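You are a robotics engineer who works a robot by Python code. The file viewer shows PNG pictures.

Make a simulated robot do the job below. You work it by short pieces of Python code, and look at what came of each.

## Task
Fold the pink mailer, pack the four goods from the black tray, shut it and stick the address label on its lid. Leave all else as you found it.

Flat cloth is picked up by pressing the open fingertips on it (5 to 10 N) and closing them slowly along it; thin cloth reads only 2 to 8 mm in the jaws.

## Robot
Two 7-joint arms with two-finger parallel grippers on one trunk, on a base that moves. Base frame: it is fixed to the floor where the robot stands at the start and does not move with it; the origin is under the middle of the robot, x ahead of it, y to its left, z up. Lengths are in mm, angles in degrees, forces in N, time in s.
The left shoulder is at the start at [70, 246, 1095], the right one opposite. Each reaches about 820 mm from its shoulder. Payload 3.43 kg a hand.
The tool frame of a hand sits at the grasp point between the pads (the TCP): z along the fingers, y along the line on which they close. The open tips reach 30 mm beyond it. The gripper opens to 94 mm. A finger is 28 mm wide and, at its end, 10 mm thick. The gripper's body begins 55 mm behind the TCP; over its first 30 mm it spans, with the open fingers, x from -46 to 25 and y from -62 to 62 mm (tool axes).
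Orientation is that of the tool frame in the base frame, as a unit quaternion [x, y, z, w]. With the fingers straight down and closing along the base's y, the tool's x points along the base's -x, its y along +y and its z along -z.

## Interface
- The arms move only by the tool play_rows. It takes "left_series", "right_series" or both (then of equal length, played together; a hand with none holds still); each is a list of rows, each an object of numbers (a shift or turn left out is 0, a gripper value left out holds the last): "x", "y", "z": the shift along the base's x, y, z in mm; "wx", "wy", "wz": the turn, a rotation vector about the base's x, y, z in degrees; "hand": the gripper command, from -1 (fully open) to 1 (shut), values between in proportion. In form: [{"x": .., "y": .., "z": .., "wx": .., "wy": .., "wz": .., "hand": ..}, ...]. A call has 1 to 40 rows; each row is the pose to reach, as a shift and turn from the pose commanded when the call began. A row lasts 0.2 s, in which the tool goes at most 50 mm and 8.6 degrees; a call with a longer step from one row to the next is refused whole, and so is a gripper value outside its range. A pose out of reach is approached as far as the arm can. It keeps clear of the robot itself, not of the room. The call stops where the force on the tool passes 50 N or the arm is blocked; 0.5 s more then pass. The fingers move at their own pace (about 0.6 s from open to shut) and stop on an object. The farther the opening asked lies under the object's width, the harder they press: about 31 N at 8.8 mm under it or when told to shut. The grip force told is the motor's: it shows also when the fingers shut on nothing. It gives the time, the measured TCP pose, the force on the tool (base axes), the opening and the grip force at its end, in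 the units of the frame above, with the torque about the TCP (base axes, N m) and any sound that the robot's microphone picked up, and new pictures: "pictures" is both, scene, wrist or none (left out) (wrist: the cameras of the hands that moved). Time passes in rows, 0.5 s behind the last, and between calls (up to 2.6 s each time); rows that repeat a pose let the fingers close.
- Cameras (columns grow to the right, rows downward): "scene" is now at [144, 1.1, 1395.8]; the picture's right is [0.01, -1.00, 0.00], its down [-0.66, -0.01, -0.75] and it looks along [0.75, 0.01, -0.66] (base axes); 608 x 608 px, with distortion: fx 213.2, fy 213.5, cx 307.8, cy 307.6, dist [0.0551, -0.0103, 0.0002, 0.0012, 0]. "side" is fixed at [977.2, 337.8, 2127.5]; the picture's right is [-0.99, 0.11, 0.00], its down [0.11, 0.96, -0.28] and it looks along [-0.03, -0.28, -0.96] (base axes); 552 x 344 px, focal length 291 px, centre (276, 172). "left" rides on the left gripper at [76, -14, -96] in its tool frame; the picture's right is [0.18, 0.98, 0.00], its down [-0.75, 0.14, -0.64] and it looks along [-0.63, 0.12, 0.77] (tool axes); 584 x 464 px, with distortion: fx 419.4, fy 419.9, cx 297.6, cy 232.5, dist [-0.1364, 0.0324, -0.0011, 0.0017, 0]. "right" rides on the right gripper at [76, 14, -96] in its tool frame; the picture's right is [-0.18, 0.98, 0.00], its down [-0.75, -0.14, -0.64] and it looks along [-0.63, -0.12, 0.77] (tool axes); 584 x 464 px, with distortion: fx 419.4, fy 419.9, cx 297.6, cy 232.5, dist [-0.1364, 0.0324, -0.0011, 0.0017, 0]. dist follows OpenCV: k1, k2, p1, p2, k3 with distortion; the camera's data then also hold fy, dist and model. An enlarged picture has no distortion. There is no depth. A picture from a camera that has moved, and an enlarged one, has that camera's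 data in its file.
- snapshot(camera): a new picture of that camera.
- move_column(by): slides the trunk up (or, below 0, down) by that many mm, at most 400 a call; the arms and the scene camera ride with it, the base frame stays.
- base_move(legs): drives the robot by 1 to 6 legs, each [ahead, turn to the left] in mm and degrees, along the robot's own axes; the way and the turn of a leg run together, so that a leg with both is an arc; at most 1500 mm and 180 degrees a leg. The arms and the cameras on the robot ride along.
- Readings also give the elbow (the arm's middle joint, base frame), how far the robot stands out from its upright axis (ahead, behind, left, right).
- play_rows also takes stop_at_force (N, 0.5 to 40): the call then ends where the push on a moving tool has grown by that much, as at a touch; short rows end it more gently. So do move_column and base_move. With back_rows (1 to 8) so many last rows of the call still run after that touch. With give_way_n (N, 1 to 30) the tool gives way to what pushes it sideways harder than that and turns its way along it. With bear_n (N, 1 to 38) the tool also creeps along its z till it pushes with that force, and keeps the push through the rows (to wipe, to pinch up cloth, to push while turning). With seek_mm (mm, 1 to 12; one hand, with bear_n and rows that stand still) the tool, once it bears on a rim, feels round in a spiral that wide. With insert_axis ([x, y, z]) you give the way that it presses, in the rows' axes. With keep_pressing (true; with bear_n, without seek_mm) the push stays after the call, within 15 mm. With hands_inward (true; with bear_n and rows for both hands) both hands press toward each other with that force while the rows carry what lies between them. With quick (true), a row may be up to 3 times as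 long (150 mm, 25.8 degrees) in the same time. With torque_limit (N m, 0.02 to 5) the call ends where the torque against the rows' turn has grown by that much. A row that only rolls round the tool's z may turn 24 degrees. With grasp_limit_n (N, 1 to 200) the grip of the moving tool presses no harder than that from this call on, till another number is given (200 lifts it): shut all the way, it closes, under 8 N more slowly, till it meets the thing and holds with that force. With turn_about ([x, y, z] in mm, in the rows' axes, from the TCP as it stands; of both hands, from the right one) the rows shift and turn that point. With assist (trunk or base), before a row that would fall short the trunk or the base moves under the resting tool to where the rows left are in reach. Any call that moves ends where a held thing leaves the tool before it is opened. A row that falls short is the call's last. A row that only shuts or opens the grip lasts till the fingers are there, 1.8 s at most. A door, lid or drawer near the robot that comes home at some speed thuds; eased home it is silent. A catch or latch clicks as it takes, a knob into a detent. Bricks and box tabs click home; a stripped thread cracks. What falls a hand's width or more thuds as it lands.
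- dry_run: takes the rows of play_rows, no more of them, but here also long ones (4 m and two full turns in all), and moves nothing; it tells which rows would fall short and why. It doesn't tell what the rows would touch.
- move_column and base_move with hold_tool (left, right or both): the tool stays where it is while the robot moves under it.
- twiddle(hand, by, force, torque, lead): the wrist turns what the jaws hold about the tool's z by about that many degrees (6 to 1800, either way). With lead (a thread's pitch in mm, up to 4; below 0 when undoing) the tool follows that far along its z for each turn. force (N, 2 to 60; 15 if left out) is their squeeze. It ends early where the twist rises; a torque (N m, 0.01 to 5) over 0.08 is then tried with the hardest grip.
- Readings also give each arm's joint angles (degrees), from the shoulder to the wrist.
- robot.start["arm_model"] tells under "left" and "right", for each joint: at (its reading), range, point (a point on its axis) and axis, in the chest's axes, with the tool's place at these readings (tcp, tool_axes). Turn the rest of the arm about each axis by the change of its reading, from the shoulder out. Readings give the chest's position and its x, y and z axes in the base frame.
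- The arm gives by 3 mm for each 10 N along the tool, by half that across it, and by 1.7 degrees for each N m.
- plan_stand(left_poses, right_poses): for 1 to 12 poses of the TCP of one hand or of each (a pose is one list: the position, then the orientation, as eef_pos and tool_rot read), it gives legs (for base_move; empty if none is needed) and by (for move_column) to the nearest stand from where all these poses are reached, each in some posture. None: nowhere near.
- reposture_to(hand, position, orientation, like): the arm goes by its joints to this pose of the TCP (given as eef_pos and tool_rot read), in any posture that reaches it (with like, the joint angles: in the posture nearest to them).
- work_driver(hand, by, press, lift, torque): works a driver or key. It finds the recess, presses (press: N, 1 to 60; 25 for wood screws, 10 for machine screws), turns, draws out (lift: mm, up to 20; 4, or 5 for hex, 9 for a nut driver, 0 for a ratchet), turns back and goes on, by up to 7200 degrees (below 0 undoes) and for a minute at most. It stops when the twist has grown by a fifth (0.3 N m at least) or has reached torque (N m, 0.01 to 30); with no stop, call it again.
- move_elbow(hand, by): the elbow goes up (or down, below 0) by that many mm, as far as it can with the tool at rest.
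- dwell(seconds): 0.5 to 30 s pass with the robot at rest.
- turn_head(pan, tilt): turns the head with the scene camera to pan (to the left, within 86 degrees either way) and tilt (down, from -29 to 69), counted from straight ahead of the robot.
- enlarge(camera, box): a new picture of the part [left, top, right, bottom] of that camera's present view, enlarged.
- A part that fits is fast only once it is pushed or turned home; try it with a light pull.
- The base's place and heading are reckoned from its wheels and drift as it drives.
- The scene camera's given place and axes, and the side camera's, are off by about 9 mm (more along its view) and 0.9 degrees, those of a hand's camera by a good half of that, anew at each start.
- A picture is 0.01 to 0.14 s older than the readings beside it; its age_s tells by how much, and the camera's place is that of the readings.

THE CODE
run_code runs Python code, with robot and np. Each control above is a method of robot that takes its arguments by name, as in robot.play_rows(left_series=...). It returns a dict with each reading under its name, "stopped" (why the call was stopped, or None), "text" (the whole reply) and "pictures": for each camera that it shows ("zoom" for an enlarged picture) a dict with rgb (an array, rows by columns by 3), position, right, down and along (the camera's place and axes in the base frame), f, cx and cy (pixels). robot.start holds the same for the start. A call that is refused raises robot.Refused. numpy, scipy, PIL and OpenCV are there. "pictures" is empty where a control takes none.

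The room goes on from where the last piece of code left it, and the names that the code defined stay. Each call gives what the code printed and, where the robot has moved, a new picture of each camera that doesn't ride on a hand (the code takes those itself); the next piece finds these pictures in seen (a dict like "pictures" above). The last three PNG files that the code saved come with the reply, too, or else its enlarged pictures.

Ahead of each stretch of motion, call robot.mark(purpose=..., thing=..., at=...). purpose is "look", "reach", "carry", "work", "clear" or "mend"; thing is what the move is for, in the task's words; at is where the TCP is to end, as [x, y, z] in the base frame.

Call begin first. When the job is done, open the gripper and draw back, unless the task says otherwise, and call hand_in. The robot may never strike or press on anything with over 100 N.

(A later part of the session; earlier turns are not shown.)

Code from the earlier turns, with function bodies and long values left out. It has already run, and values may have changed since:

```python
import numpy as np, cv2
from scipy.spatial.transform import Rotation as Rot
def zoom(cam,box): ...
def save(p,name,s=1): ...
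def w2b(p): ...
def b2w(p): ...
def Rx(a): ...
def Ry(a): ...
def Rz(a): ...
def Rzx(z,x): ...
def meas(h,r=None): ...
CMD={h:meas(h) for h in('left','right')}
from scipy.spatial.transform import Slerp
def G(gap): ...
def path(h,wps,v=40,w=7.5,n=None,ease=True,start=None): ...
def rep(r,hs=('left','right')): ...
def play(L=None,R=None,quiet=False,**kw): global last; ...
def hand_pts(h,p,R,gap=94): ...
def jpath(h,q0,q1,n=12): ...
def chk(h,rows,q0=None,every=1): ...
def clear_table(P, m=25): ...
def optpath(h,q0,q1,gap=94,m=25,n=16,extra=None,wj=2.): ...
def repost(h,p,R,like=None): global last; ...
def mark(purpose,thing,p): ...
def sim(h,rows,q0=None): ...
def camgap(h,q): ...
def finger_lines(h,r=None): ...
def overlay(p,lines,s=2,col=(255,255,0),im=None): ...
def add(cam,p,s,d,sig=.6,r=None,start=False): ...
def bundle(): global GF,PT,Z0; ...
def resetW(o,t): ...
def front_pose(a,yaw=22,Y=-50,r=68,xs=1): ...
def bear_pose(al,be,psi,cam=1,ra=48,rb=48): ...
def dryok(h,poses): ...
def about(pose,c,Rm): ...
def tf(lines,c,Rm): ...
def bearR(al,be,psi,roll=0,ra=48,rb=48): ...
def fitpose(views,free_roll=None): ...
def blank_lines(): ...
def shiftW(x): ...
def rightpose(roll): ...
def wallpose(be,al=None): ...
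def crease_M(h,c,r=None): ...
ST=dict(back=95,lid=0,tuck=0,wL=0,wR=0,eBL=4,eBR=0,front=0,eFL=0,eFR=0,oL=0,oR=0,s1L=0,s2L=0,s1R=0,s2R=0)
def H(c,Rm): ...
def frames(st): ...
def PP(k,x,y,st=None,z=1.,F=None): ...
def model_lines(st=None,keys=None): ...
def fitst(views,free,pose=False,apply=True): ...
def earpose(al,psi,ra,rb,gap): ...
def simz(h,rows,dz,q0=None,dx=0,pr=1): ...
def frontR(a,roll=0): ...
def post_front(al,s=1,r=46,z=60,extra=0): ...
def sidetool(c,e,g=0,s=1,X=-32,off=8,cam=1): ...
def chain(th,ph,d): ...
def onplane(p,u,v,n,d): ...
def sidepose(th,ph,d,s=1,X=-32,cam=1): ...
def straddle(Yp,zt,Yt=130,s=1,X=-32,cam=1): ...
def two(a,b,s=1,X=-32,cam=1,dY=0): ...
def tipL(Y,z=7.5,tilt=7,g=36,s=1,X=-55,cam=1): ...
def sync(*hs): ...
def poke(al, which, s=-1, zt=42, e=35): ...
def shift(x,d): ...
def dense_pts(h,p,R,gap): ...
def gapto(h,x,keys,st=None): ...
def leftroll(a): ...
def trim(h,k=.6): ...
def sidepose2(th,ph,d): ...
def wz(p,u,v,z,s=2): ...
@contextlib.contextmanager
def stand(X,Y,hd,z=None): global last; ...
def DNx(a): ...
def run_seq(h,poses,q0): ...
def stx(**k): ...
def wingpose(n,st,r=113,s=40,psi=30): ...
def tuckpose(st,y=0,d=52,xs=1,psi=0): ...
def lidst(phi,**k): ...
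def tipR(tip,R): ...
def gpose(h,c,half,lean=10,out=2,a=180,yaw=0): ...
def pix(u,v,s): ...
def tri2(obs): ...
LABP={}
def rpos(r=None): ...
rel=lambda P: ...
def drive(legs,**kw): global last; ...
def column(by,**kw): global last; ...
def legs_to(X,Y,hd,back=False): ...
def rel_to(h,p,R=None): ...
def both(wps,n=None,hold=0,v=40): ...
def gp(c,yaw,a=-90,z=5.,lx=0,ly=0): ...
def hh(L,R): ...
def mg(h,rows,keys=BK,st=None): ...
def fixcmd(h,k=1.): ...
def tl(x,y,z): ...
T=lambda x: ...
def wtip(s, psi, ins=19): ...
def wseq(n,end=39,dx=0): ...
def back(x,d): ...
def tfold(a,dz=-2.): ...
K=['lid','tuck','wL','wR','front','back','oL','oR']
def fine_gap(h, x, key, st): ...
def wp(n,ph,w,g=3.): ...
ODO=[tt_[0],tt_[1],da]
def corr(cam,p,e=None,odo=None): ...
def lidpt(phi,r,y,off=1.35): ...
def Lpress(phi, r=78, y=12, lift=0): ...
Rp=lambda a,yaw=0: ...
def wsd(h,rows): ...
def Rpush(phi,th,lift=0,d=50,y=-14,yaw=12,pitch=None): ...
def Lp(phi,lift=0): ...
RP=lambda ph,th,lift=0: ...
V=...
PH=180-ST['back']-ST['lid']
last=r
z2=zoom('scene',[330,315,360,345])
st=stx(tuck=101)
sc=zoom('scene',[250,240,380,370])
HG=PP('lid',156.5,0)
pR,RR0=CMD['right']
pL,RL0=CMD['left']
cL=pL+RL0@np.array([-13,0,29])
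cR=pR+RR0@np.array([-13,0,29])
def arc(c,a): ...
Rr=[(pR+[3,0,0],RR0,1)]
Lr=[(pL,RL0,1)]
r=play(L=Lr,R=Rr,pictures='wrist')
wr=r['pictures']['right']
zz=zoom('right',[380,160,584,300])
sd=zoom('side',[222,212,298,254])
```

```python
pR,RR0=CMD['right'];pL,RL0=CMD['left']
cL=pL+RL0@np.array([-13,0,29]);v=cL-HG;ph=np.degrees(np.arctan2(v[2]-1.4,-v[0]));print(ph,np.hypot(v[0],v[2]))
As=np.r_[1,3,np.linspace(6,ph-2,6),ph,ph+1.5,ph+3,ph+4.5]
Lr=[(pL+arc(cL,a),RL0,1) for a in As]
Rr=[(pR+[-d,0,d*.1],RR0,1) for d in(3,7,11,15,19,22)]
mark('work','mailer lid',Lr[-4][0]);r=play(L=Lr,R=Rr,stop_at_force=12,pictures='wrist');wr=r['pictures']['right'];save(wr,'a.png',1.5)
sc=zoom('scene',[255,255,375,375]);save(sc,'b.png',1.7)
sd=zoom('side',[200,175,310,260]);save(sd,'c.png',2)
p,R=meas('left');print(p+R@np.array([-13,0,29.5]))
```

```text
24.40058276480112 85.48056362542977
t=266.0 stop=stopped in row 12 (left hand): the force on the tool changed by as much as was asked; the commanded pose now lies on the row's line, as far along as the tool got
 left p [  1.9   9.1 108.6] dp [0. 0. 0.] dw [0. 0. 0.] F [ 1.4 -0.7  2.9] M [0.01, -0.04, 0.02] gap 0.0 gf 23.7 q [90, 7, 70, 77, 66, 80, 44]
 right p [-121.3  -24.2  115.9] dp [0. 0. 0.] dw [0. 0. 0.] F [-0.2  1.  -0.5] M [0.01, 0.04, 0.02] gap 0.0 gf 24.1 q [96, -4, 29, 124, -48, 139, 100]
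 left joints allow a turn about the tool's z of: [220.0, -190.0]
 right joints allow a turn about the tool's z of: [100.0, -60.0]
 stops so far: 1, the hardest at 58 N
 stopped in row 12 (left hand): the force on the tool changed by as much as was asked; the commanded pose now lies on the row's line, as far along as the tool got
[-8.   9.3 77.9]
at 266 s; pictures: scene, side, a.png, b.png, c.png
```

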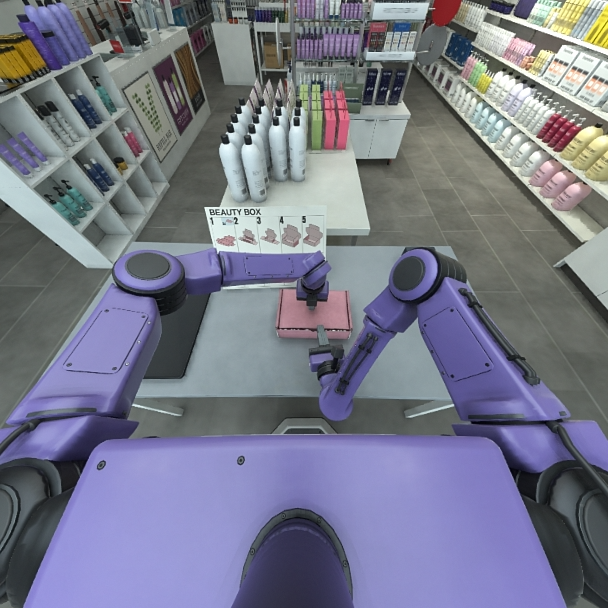

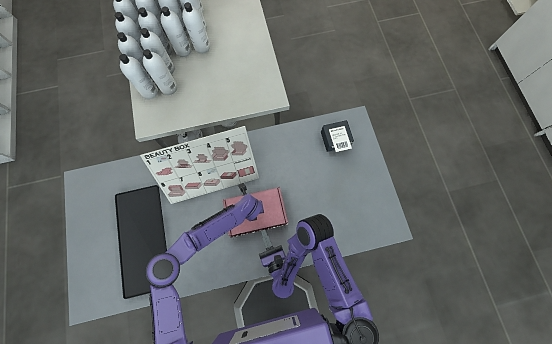

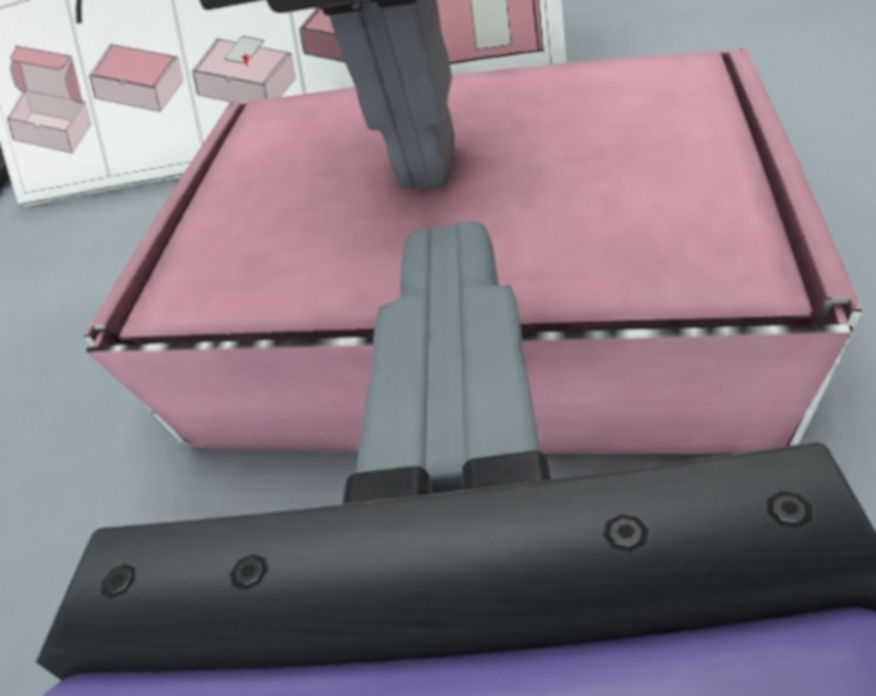

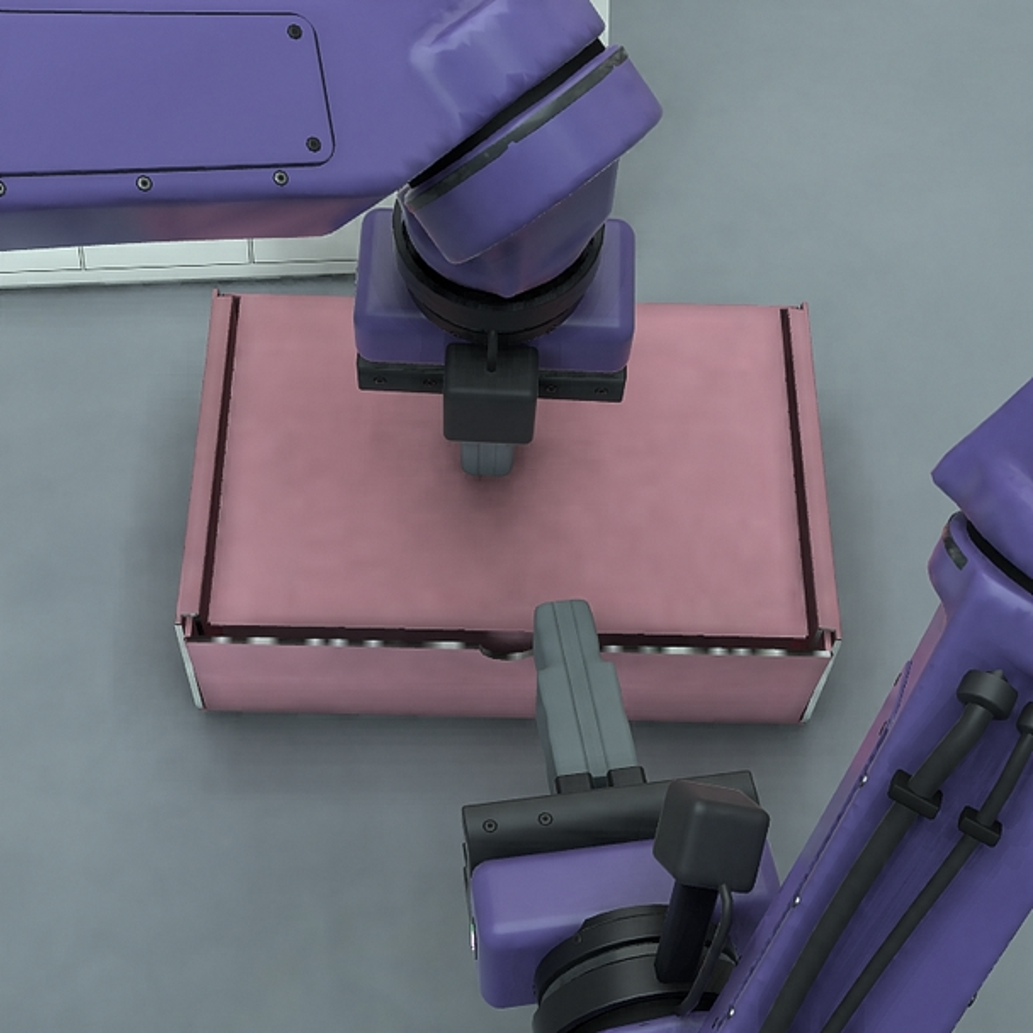

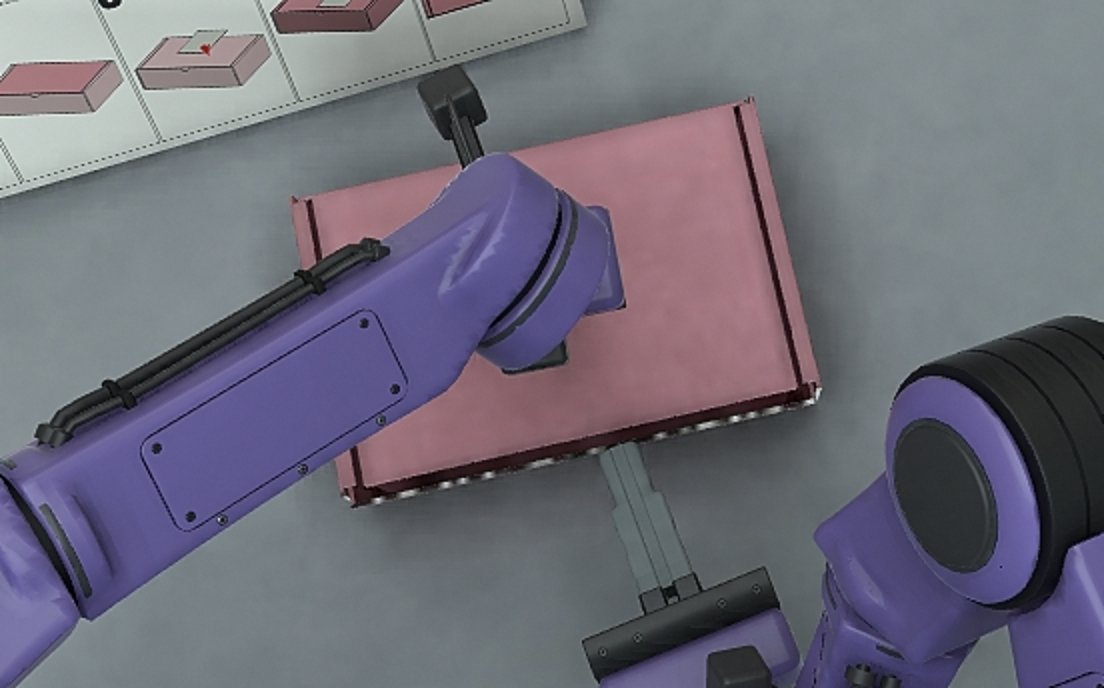

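```python
sc_pressed=sc
def fromS(b): return b2w(Rz(ODO[2])@(np.array(b)-[800,300,0])+[800+ODO[0],300+ODO[1],0])
LB={k:fromS(v) for k,v in LABP.items()};print({k:np.round(v,1).tolist() for k,v in LB.items()})
fe=(LB['BL']+LB['BR'])/2;ax=(LB['TL']+LB['TR'])/2-fe;LY=np.degrees(np.arctan2(ax[1],ax[0]));print(fe,LY,rpos())
def Rl(pitch,yaw,xs): return Rz(yaw)@Ry(pitch)@Rzx([1,0,0],[0,xs,0])
def labpose(ins,xs,yaw=None,pitch=0):
    R=Rl(pitch,LY if yaw is None else yaw,xs);return tipR(fe+ins*Rz(LY)@[1,0,0],R)
for xs in(1,-1):
    print('xs',xs);Rm=Rot.from_rotvec(.5*Rot.from_matrix(labpose(0,xs)[1]@CMD['right'][1].T).as_rotvec()).as_matrix()@CMD['right'][1]
    sq=[('now',*CMD['right']),('mid',np.array([-50,-260,125.]),Rm),('pre',*labpose(-30,xs)),('in',*labpose(17,xs)),('up',labpose(-60,xs)[0]+[0,0,50],labpose(0,xs)[1]),('lid',*tipR([-38,-20,100],Rl(11,0,xs)))]
    run_seq('right',sq,last['right_joint angles']);print(wsd('right',[s[1:] for s in sq]))
```

```text
{'TL': [300.4, -407.7, 75.6], 'TR': [301.7, -483.5, 75.4], 'BR': [188.4, -485.4, 75.2], 'BL': [186.6, -409.6, 75.8], 'dTL': [325.2, -386.7, 74.3], 'dTR': [328.0, -503.9, 73.6], 'dFR': [221.3, -505.0, 73.9], 'dFL': [220.8, -387.7, 72.1], 'barL': [213.1, -397.6, 73.7], 'barR': [214.4, -496.9, 74.2]}
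[ 187.5 -447.5   75.5] 0.9623159602603604 [-518.5   15.3    2.2]
xs 1
   now [ 93.   0.  31. 124. -53. 139.  95.] err 0 j4max 124 cam 71 elbow [-153. -201.  410.]
   mid [106.  44.   8. 125. -71. 108.  71.] err 0 j4max 129 cam 75 elbow [-223. -415.  450.]
   pre [ 85.  39.  11.  65. -64.  80.  75.] err 0 j4max 122 cam 114 elbow [-209. -395.  372.]
   in [ 79.  34.  15.  49. -60.  71.  83.] err 0 j4max 58 cam 117 elbow [-203. -374.  343.]
   up [101.  49.   9.  82. -71.  80.  67.] err 0 j4max 82 cam 117 elbow [-239. -435.  427.]
   lid [ 74.  20.  53. 113. -61. 128. -12.] err 0 j4max 118 cam 117 elbow [-176. -292.  323.]
[347, 342, 559, 592, 509, 393]
xs -1
   now [ 93.   0.  31. 124. -53. 139.  95.] err 0 j4max 124 cam 71 elbow [-153. -201.  410.]
   mid [ 98.  61.  19. 123. -81.  94. 159.] err 0 j4max 128 cam 72 elbow [-283. -470.  412.]
   pre [ 59.  59.  72.  65. -89.  56. 170.] err 271 j4max 120 cam 108 elbow [-292. -456.  322.]
   in [ 60.  50.  71.  51. -90.  52. 170.] err 301 j4max 59 cam 117 elbow [-260. -424.  307.]
   up [ 58.  72.  80.  83. -87.  51. 170.] err 288 j4max 83 cam 117 elbow [-338. -490.  353.]
   lid [ 15.  29. 109. 113. -80.  89. 150.] err 228 j4max 118 cam 106 elbow [-357. -339.  164.]
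[347, 353, 559, 592, 509, 393]
at 266 s; pictures: none, as the robot has not moved
```

```python
fixcmd('right',0);pL,RL0=CMD['left'];pR,RR0=CMD['right']
Lr=path('left',[(pL+[0,0,14],RL0,1),(np.array([25,55,160.]),RL0,1)],v=20)
pre=labpose(-32,1);sl=Slerp([0,1],Rot.from_matrix([RR0,pre[1]]))
Rr=path('right',[(np.array([-108,-120,128.]),sl(.2).as_matrix(),1),(np.array([-45,-300,122.]),sl(.58).as_matrix(),G(12)),(pre[0]+[-55,12,8],sl(.92).as_matrix(),G(24)),pre+(G(24),)],w=8)
ST.update(lidst(0,wL=89,wR=89,tuck=88))
print(len(Rr),wsd('right',Rr),[min(fine_gap('right',q,k,ST) for k in('lid','oR','front'))[0] for q in Rr[:10]],dryok('right',Rr+[labpose(17,1)]),hh(Lr,Rr))
mark('reach','address label',pre[0]);r=play(L=Lr,R=Rr,pictures='wrist');wr=r['pictures']['right'];save(wr,'a.png',1.6)
sc=zoom('scene',[255,255,375,375]);save(sc,'b.png',1.7)
sl_=zoom('scene',[390,232,450,292]);save(sl_,'c.png',1.6)
```

```text
15 [337, 321, 311, 309, 312, 321, 336, 354, 378, 409, 444, 480, 512, 544, 558] [np.float64(23.5), np.float64(26.9), np.float64(28.7), np.float64(33.9), np.float64(61.6), np.float64(85.5), np.float64(101.1), np.float64(126.3), np.float64(155.0), np.float64(166.3)] (True, 'every row is in reach') 60
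t=269.8 stop=None
 left p [ 23.5  56.1 158.1] dp [-1.5  1.1 -1.9] dw [ 0.1 -0.1  0.1] F [-1.   0.3 -0.1] M [0.04, 0.01, 0.0] gap 0.0 gf 24.6 q [96, 15, 70, 80, 69, 83, 38]
 right p [ 125.  -449.9   77.1] dp [-0.5 -1.4  1.6] dw [-0.2 -0.1 -0.3] F [-0.3  0.8 -0.2] M [0.0, 0.01, 0.02] gap 24.0 gf 0.0 q [83, 16, -21, 64, -39, 92, 88]
 left joints allow a turn about the tool's z of: [210.0, -140.0]
 right joints allow a turn about the tool's z of: [90.0, -320.0]
 stops so far: 1, the hardest at 58 N
at 270 s; pictures: scene, side, a.png, b.png, c.png
```

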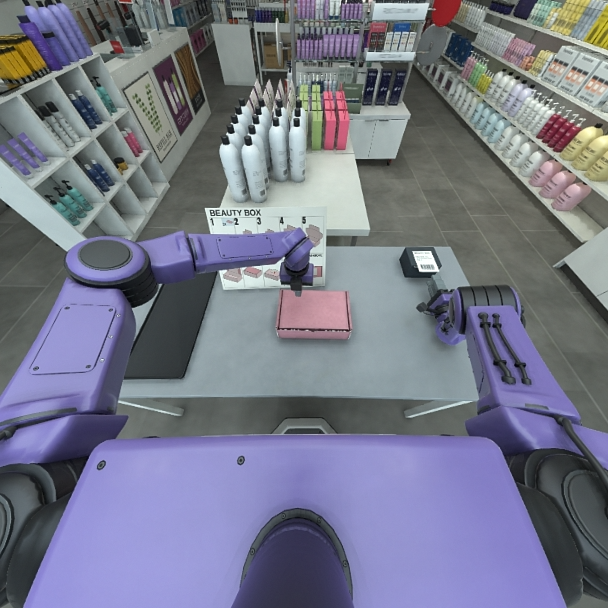

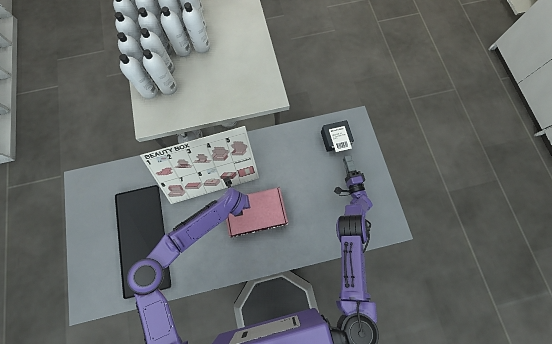

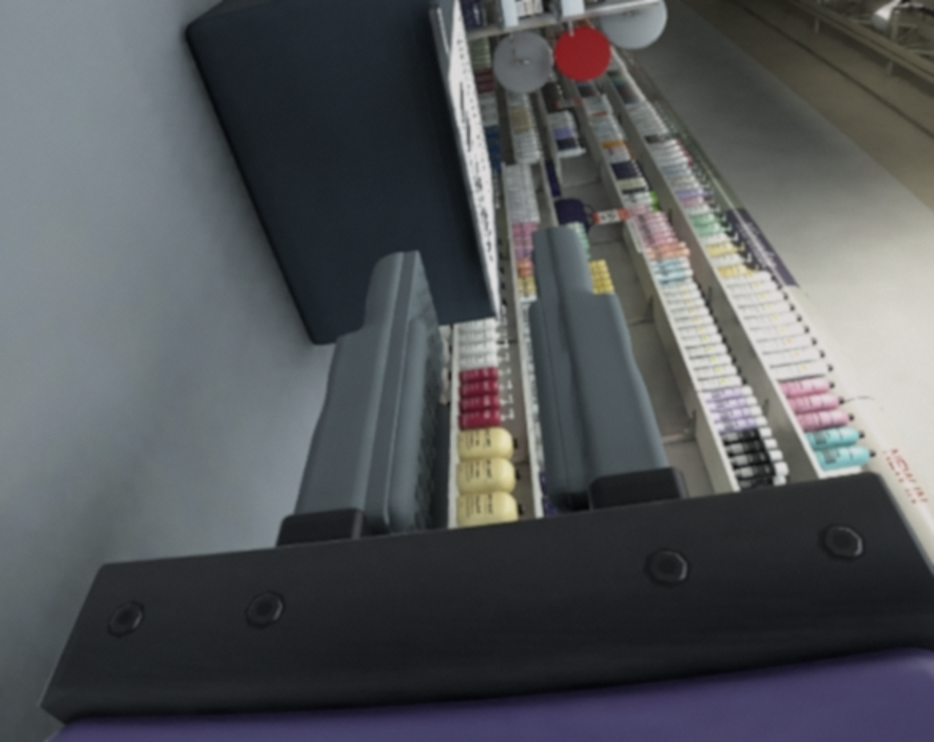

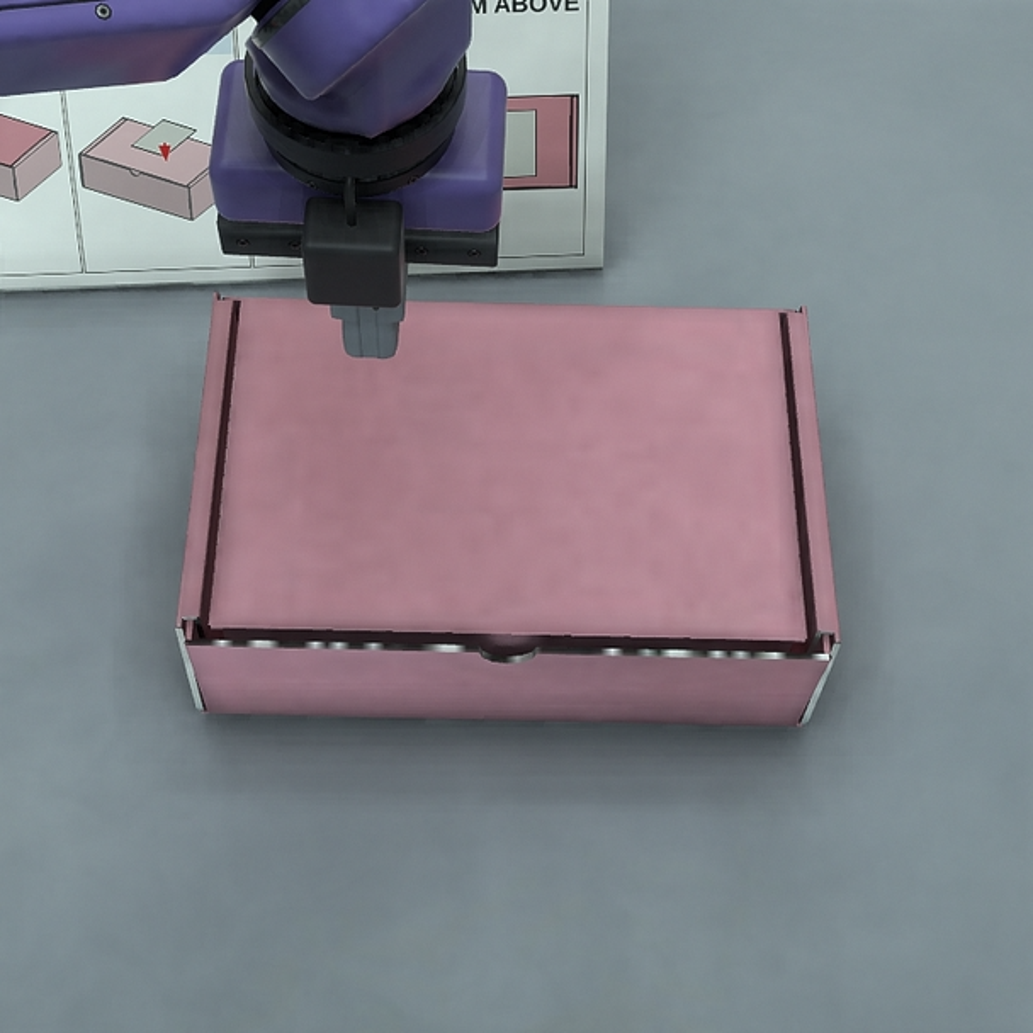

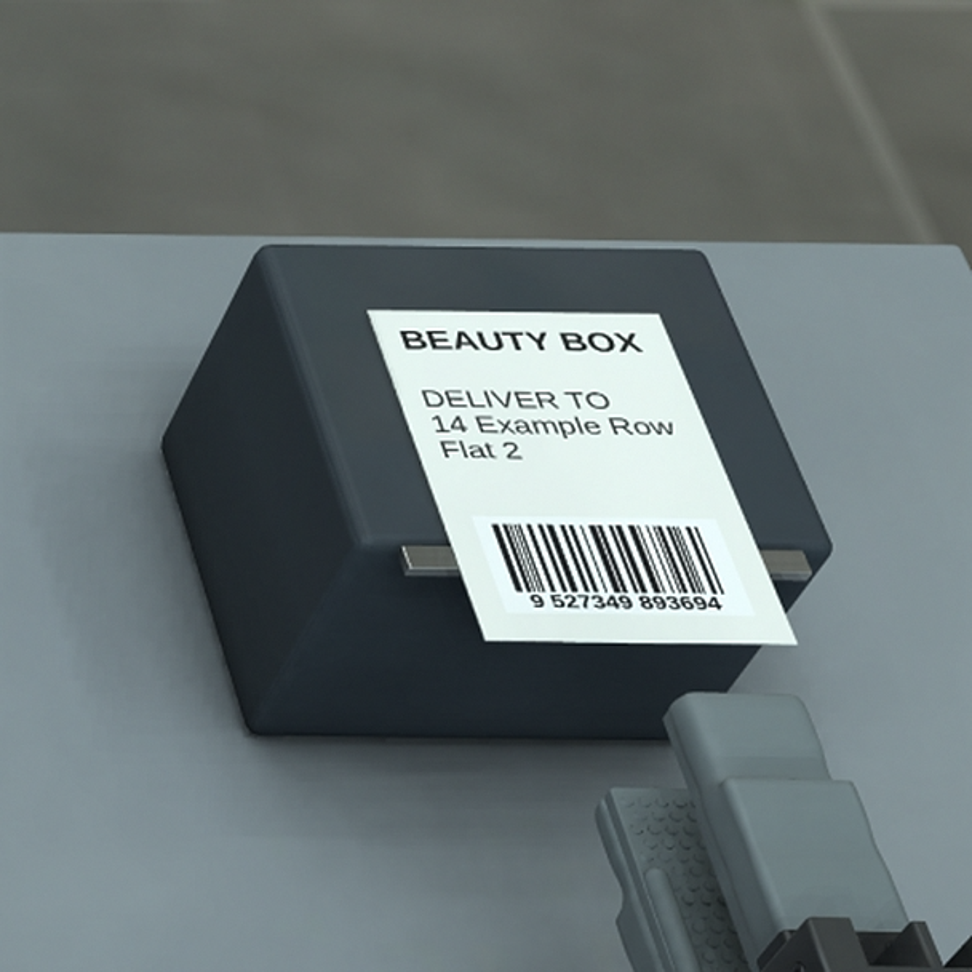

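```python
R_=corr('right',wr);A=corr('scene',sl_);p,R=meas('right')
print('scene',[wz(A,*a,75.5,1.6) for a in((485,640),(798,645),(367,310),(660,314))])
print('tri BR',tri2([(R_,497,316,1.6),(A,798,645,1.6)]),'BL',tri2([(R_,447,78,1.6),(A,485,640,1.6)]))
zz=zoom('right',[230,0,380,210]);im=overlay(corr('right',zz),[[w2b(LB[k]) for k in('BL','BR','TR','TL','BL')]]+finger_lines('right'),1.7);im.save('a.png')
print(p+30*R[:,2])
```

```text
scene [array([ 189.9, -407.8,   75.5]), array([ 191.9, -483.4,   75.5]), array([ 303.3, -404.5,   75.5]), array([ 305.6, -480.5,   75.5])]
tri BR (array([ 196. , -485.6,   71.6]), np.float64(0.9215342645673451)) BL (array([ 193.6, -410.4,   71.6]), np.float64(0.03625059913187113))
[ 155.  -449.6   77.1]
at 270 s; pictures: a.png
```

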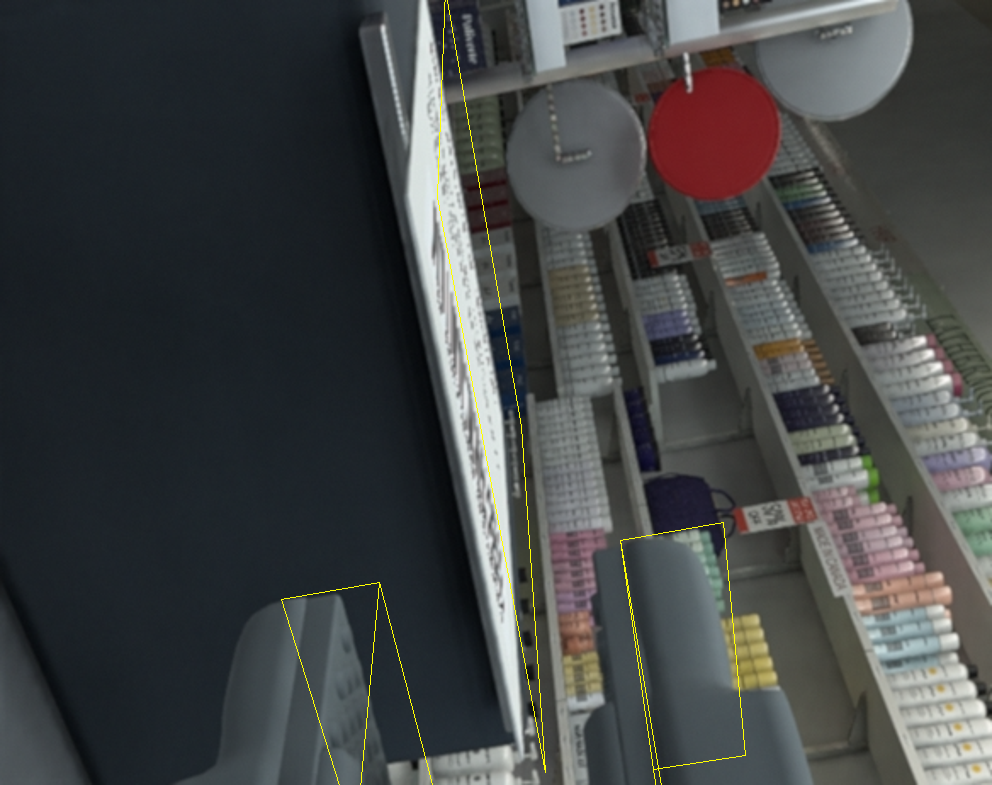

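```python
fixcmd('right',.6);fe=np.array([190.5,-446.5,75.3]);LY=1.4
t=labpose(16.5,1);rows=path('right',[t+(G(20),)],n=5)
mark('reach','address label',t[0]);r=play(R=rows,pictures='wrist');save(r['pictures']['right'],'a.png',1.4)
p,R=meas('right');print(p+30*R[:,2])
if abs((p+30*R[:,2])[2]-75.3)<2.5:
    r=play(R=[t+(1,)]*2,pictures='wrist');save(r['pictures']['right'],'b.png',1.4);save(zoom('scene',[390,232,450,292]),'c.png',1.4)
```

```text
t=271.5 stop=None
 left p [ 23.3  56.  158.1] dp [-1.7  1.  -1.9] dw [ 0.1 -0.1  0.1] F [ 0.9 -0.1 -0.1] M [0.03, -0.0, 0.01] gap 0.0 gf 24.3 q [96, 15, 70, 80, 69, 83, 38]
 right p [ 177.2 -446.    75.1] dp [ 0.2  0.8 -0.2] dw [ 0.2 -0.2  0. ] F [-0.4  0.   0.4] M [0.0, 0.01, -0.01] gap 20.9 gf 0.1 q [77, 18, -16, 47, -36, 77, 95]
 right joints allow a turn about the tool's z of: [80.0, -300.0]
 stops so far: 1, the hardest at 58 N
[ 207.2 -445.3   75.2]
t=272.3 stop=None
 left p [ 23.3  55.7 158.2] dp [-1.7  0.7 -1.8] dw [-0.  -0.   0.1] F [ 0.8 -0.2  0.1] M [0.04, -0.01, 0.0] gap 0.0 gf 23.6 q [96, 15, 70, 80, 69, 83, 38]
 right p [ 177.2 -446.    75. ] dp [ 0.2  0.8 -0.3] dw [-0.  -0.2 -0.1] F [-0.2 -1.7  1.3] M [0.01, 0.02, -0.02] gap 0.0 gf 29.6 q [77, 18, -16, 47, -36, 77, 95]
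 right joints allow a turn about the tool's z of: [80.0, -300.0]
 stops so far: 1, the hardest at 58 N
at 272 s; pictures: scene, side, a.png, b.png, c.png
```

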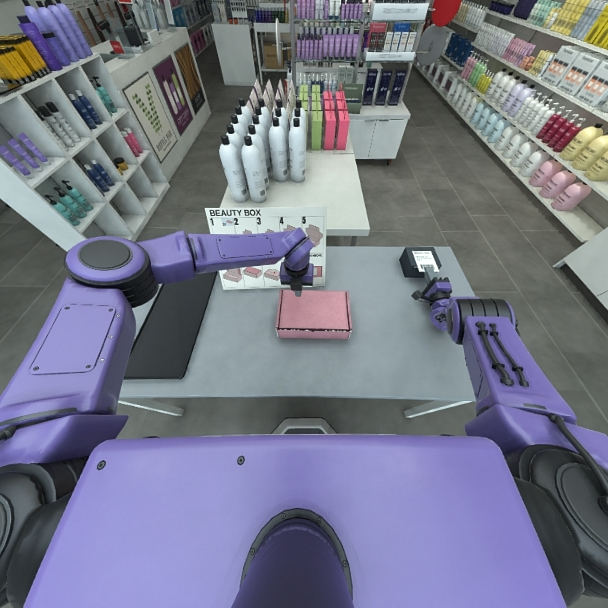

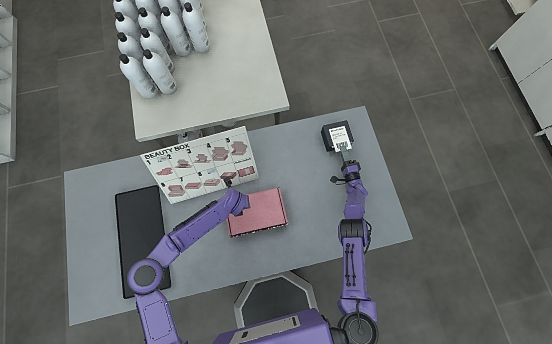

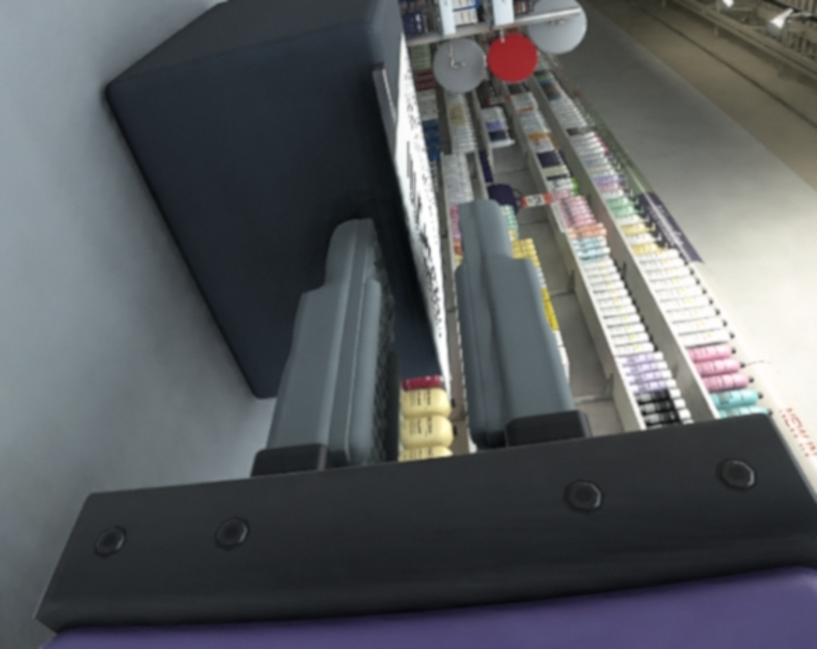

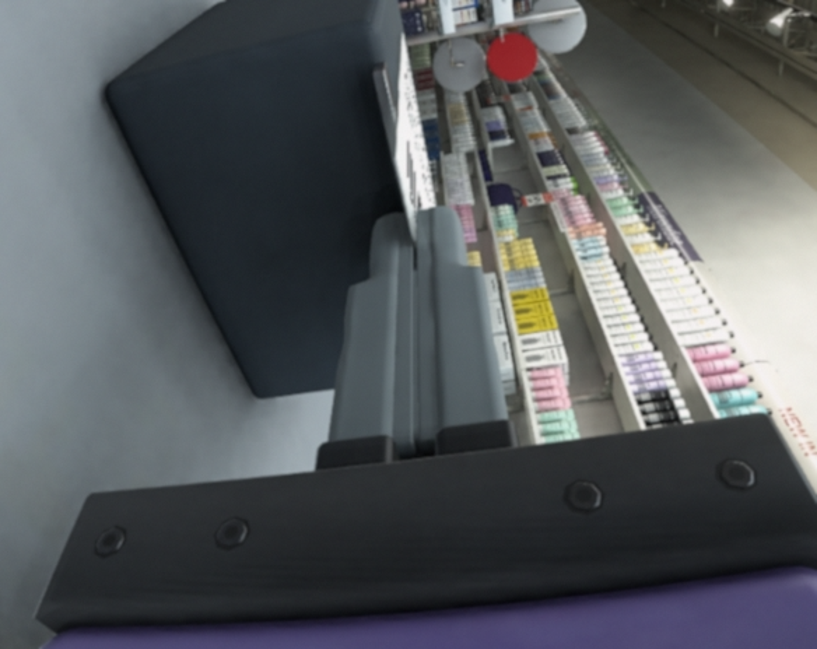

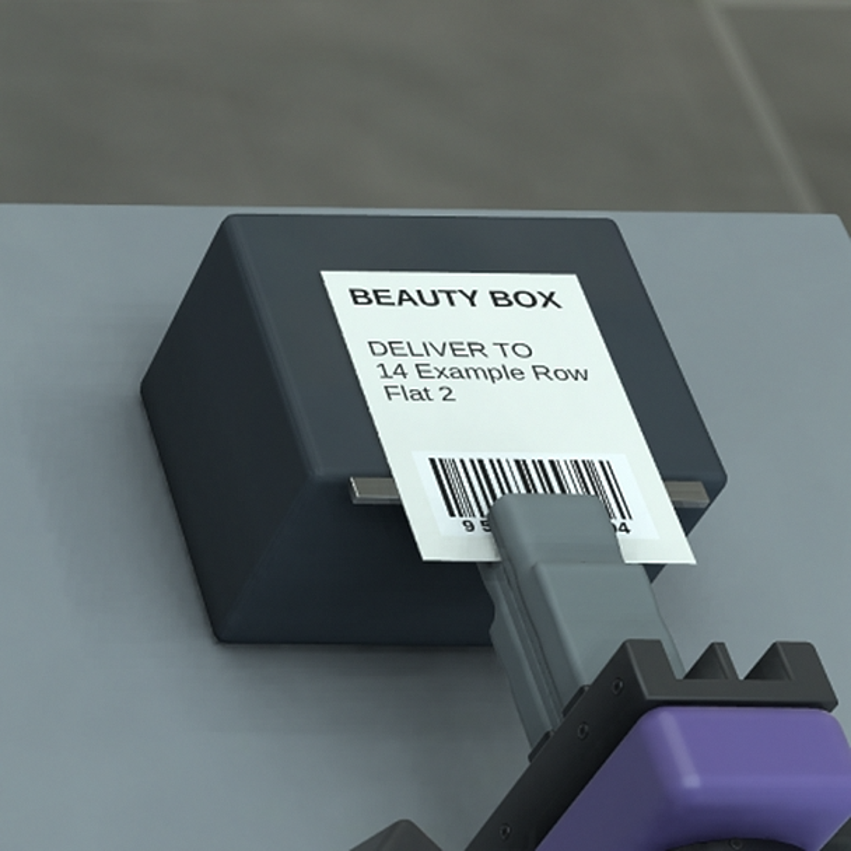

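```python
pR,RR0=CMD['right']
rows=[(pR+[-a,0,b],RR0,1) for a,b in((1,2),(3,6),(6,11),(10,16),(14,20),(18,24),(22,28))]
mark('work','address label',rows[-1][0]);r=play(R=rows,stop_at_force=10,pictures='wrist');wr=r['pictures']['right'];save(wr,'a.png',1.5)
sl_=zoom('scene',[390,232,450,292]);save(sl_,'b.png',1.6);sd=zoom('side',[312,115,372,175]);save(sd,'c.png',1.8)
```

```text
t=274.4 stop=None
 left p [ 23.4  55.8 158. ] dp [-1.6  0.8 -2. ] dw [ 0.1 -0.1  0.3] F [ 0.  -0.6 -0.7] M [0.0, 0.02, 0.0] gap 0.0 gf 24.0 q [96, 15, 71, 81, 69, 84, 38]
 right p [ 155.2 -444.7  103.1] dp [ 0.2  2.1 -0.2] dw [ 0.2 -0.2  0. ] F [ 0.1  0.6 -0.3] M [0.04, -0.03, -0.01] gap 0.0 gf 29.1 q [87, 16, -22, 64, -38, 86, 92]
 right joints allow a turn about the tool's z of: [90.0, -320.0]
 stops so far: 1, the hardest at 58 N
at 274 s; pictures: scene, side, a.png, b.png, c.png
```

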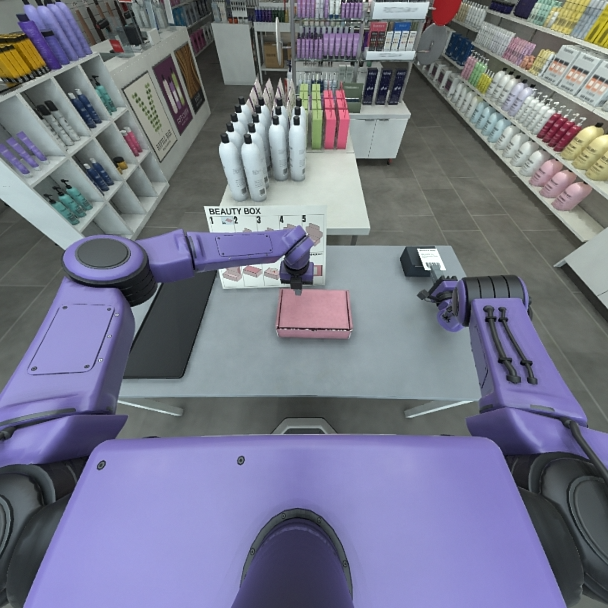

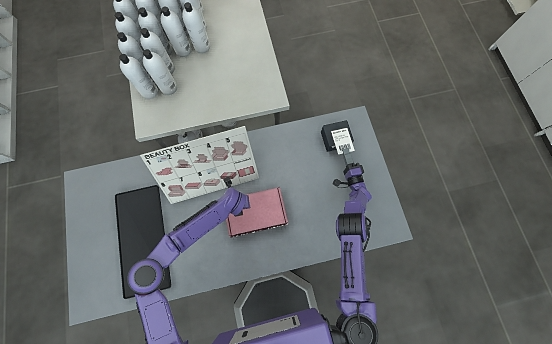

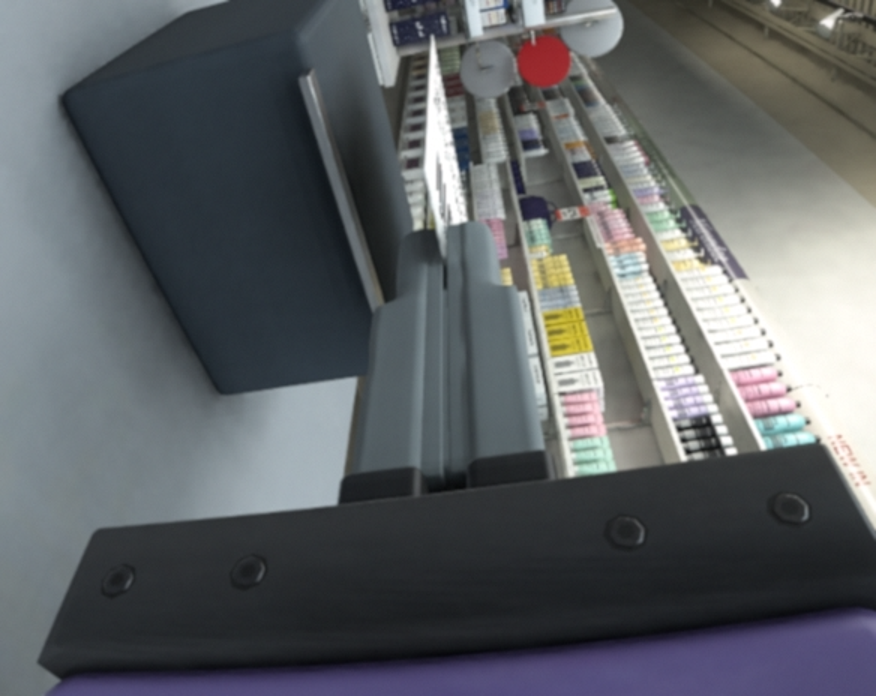

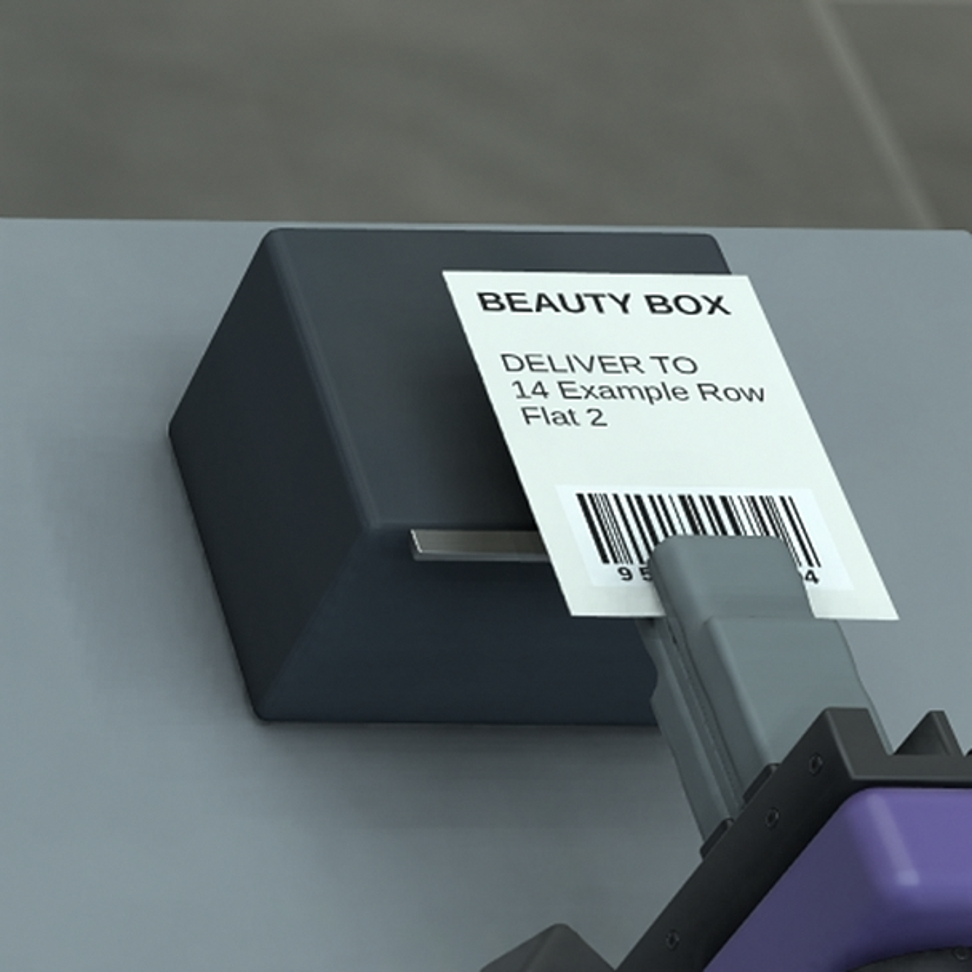

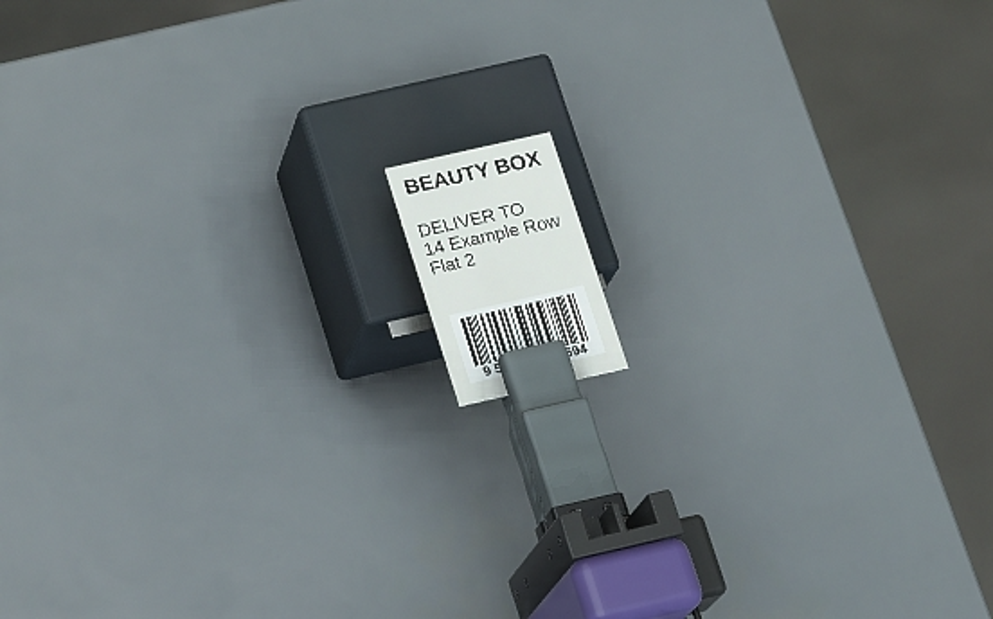

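```python
p,R=meas('right');A=corr('scene',sl_);B=corr('side',sd);T=lambda x:R.T@(x-p)
CA=np.array([T(wz(A,*a,p[2],1.6)) for a in((442,271),(748,276),(900,620),(571,615))]);CB=np.array([T(wz(B,*a,p[2],1.8)) for a in((385,168),(550,132),(628,369),(459,406))])
print(CA,CB,'tips',T(wz(A,715,536,p[2]+7,1.6)),T(wz(B,533,346,p[2]+7,1.8)))
sc=zoom('scene',[255,255,375,375]);sd=zoom('side',[200,175,310,260])
overlay(corr('scene',sc),model_lines(ST,['lid','front','oL','oR']),1.7).save('a.png');overlay(corr('side',sd),model_lines(ST,['lid','front','oL','oR']),2).save('b.png')
```

```text
[[ 37.3  -0.5 126.9]
 [-38.6  -0.3 127. ]
 [-38.8   0.1  13.4]
 [ 37.   -0.1  13.2]] [[ 35.   -0.5 124. ]
 [-40.4  -0.3 123.3]
 [-39.4   0.1   9.7]
 [ 36.   -0.1  10.8]] tips [ 1.7  6.9 32. ] [-0.5  6.9 27.3]
at 274 s; pictures: a.png, b.png
```

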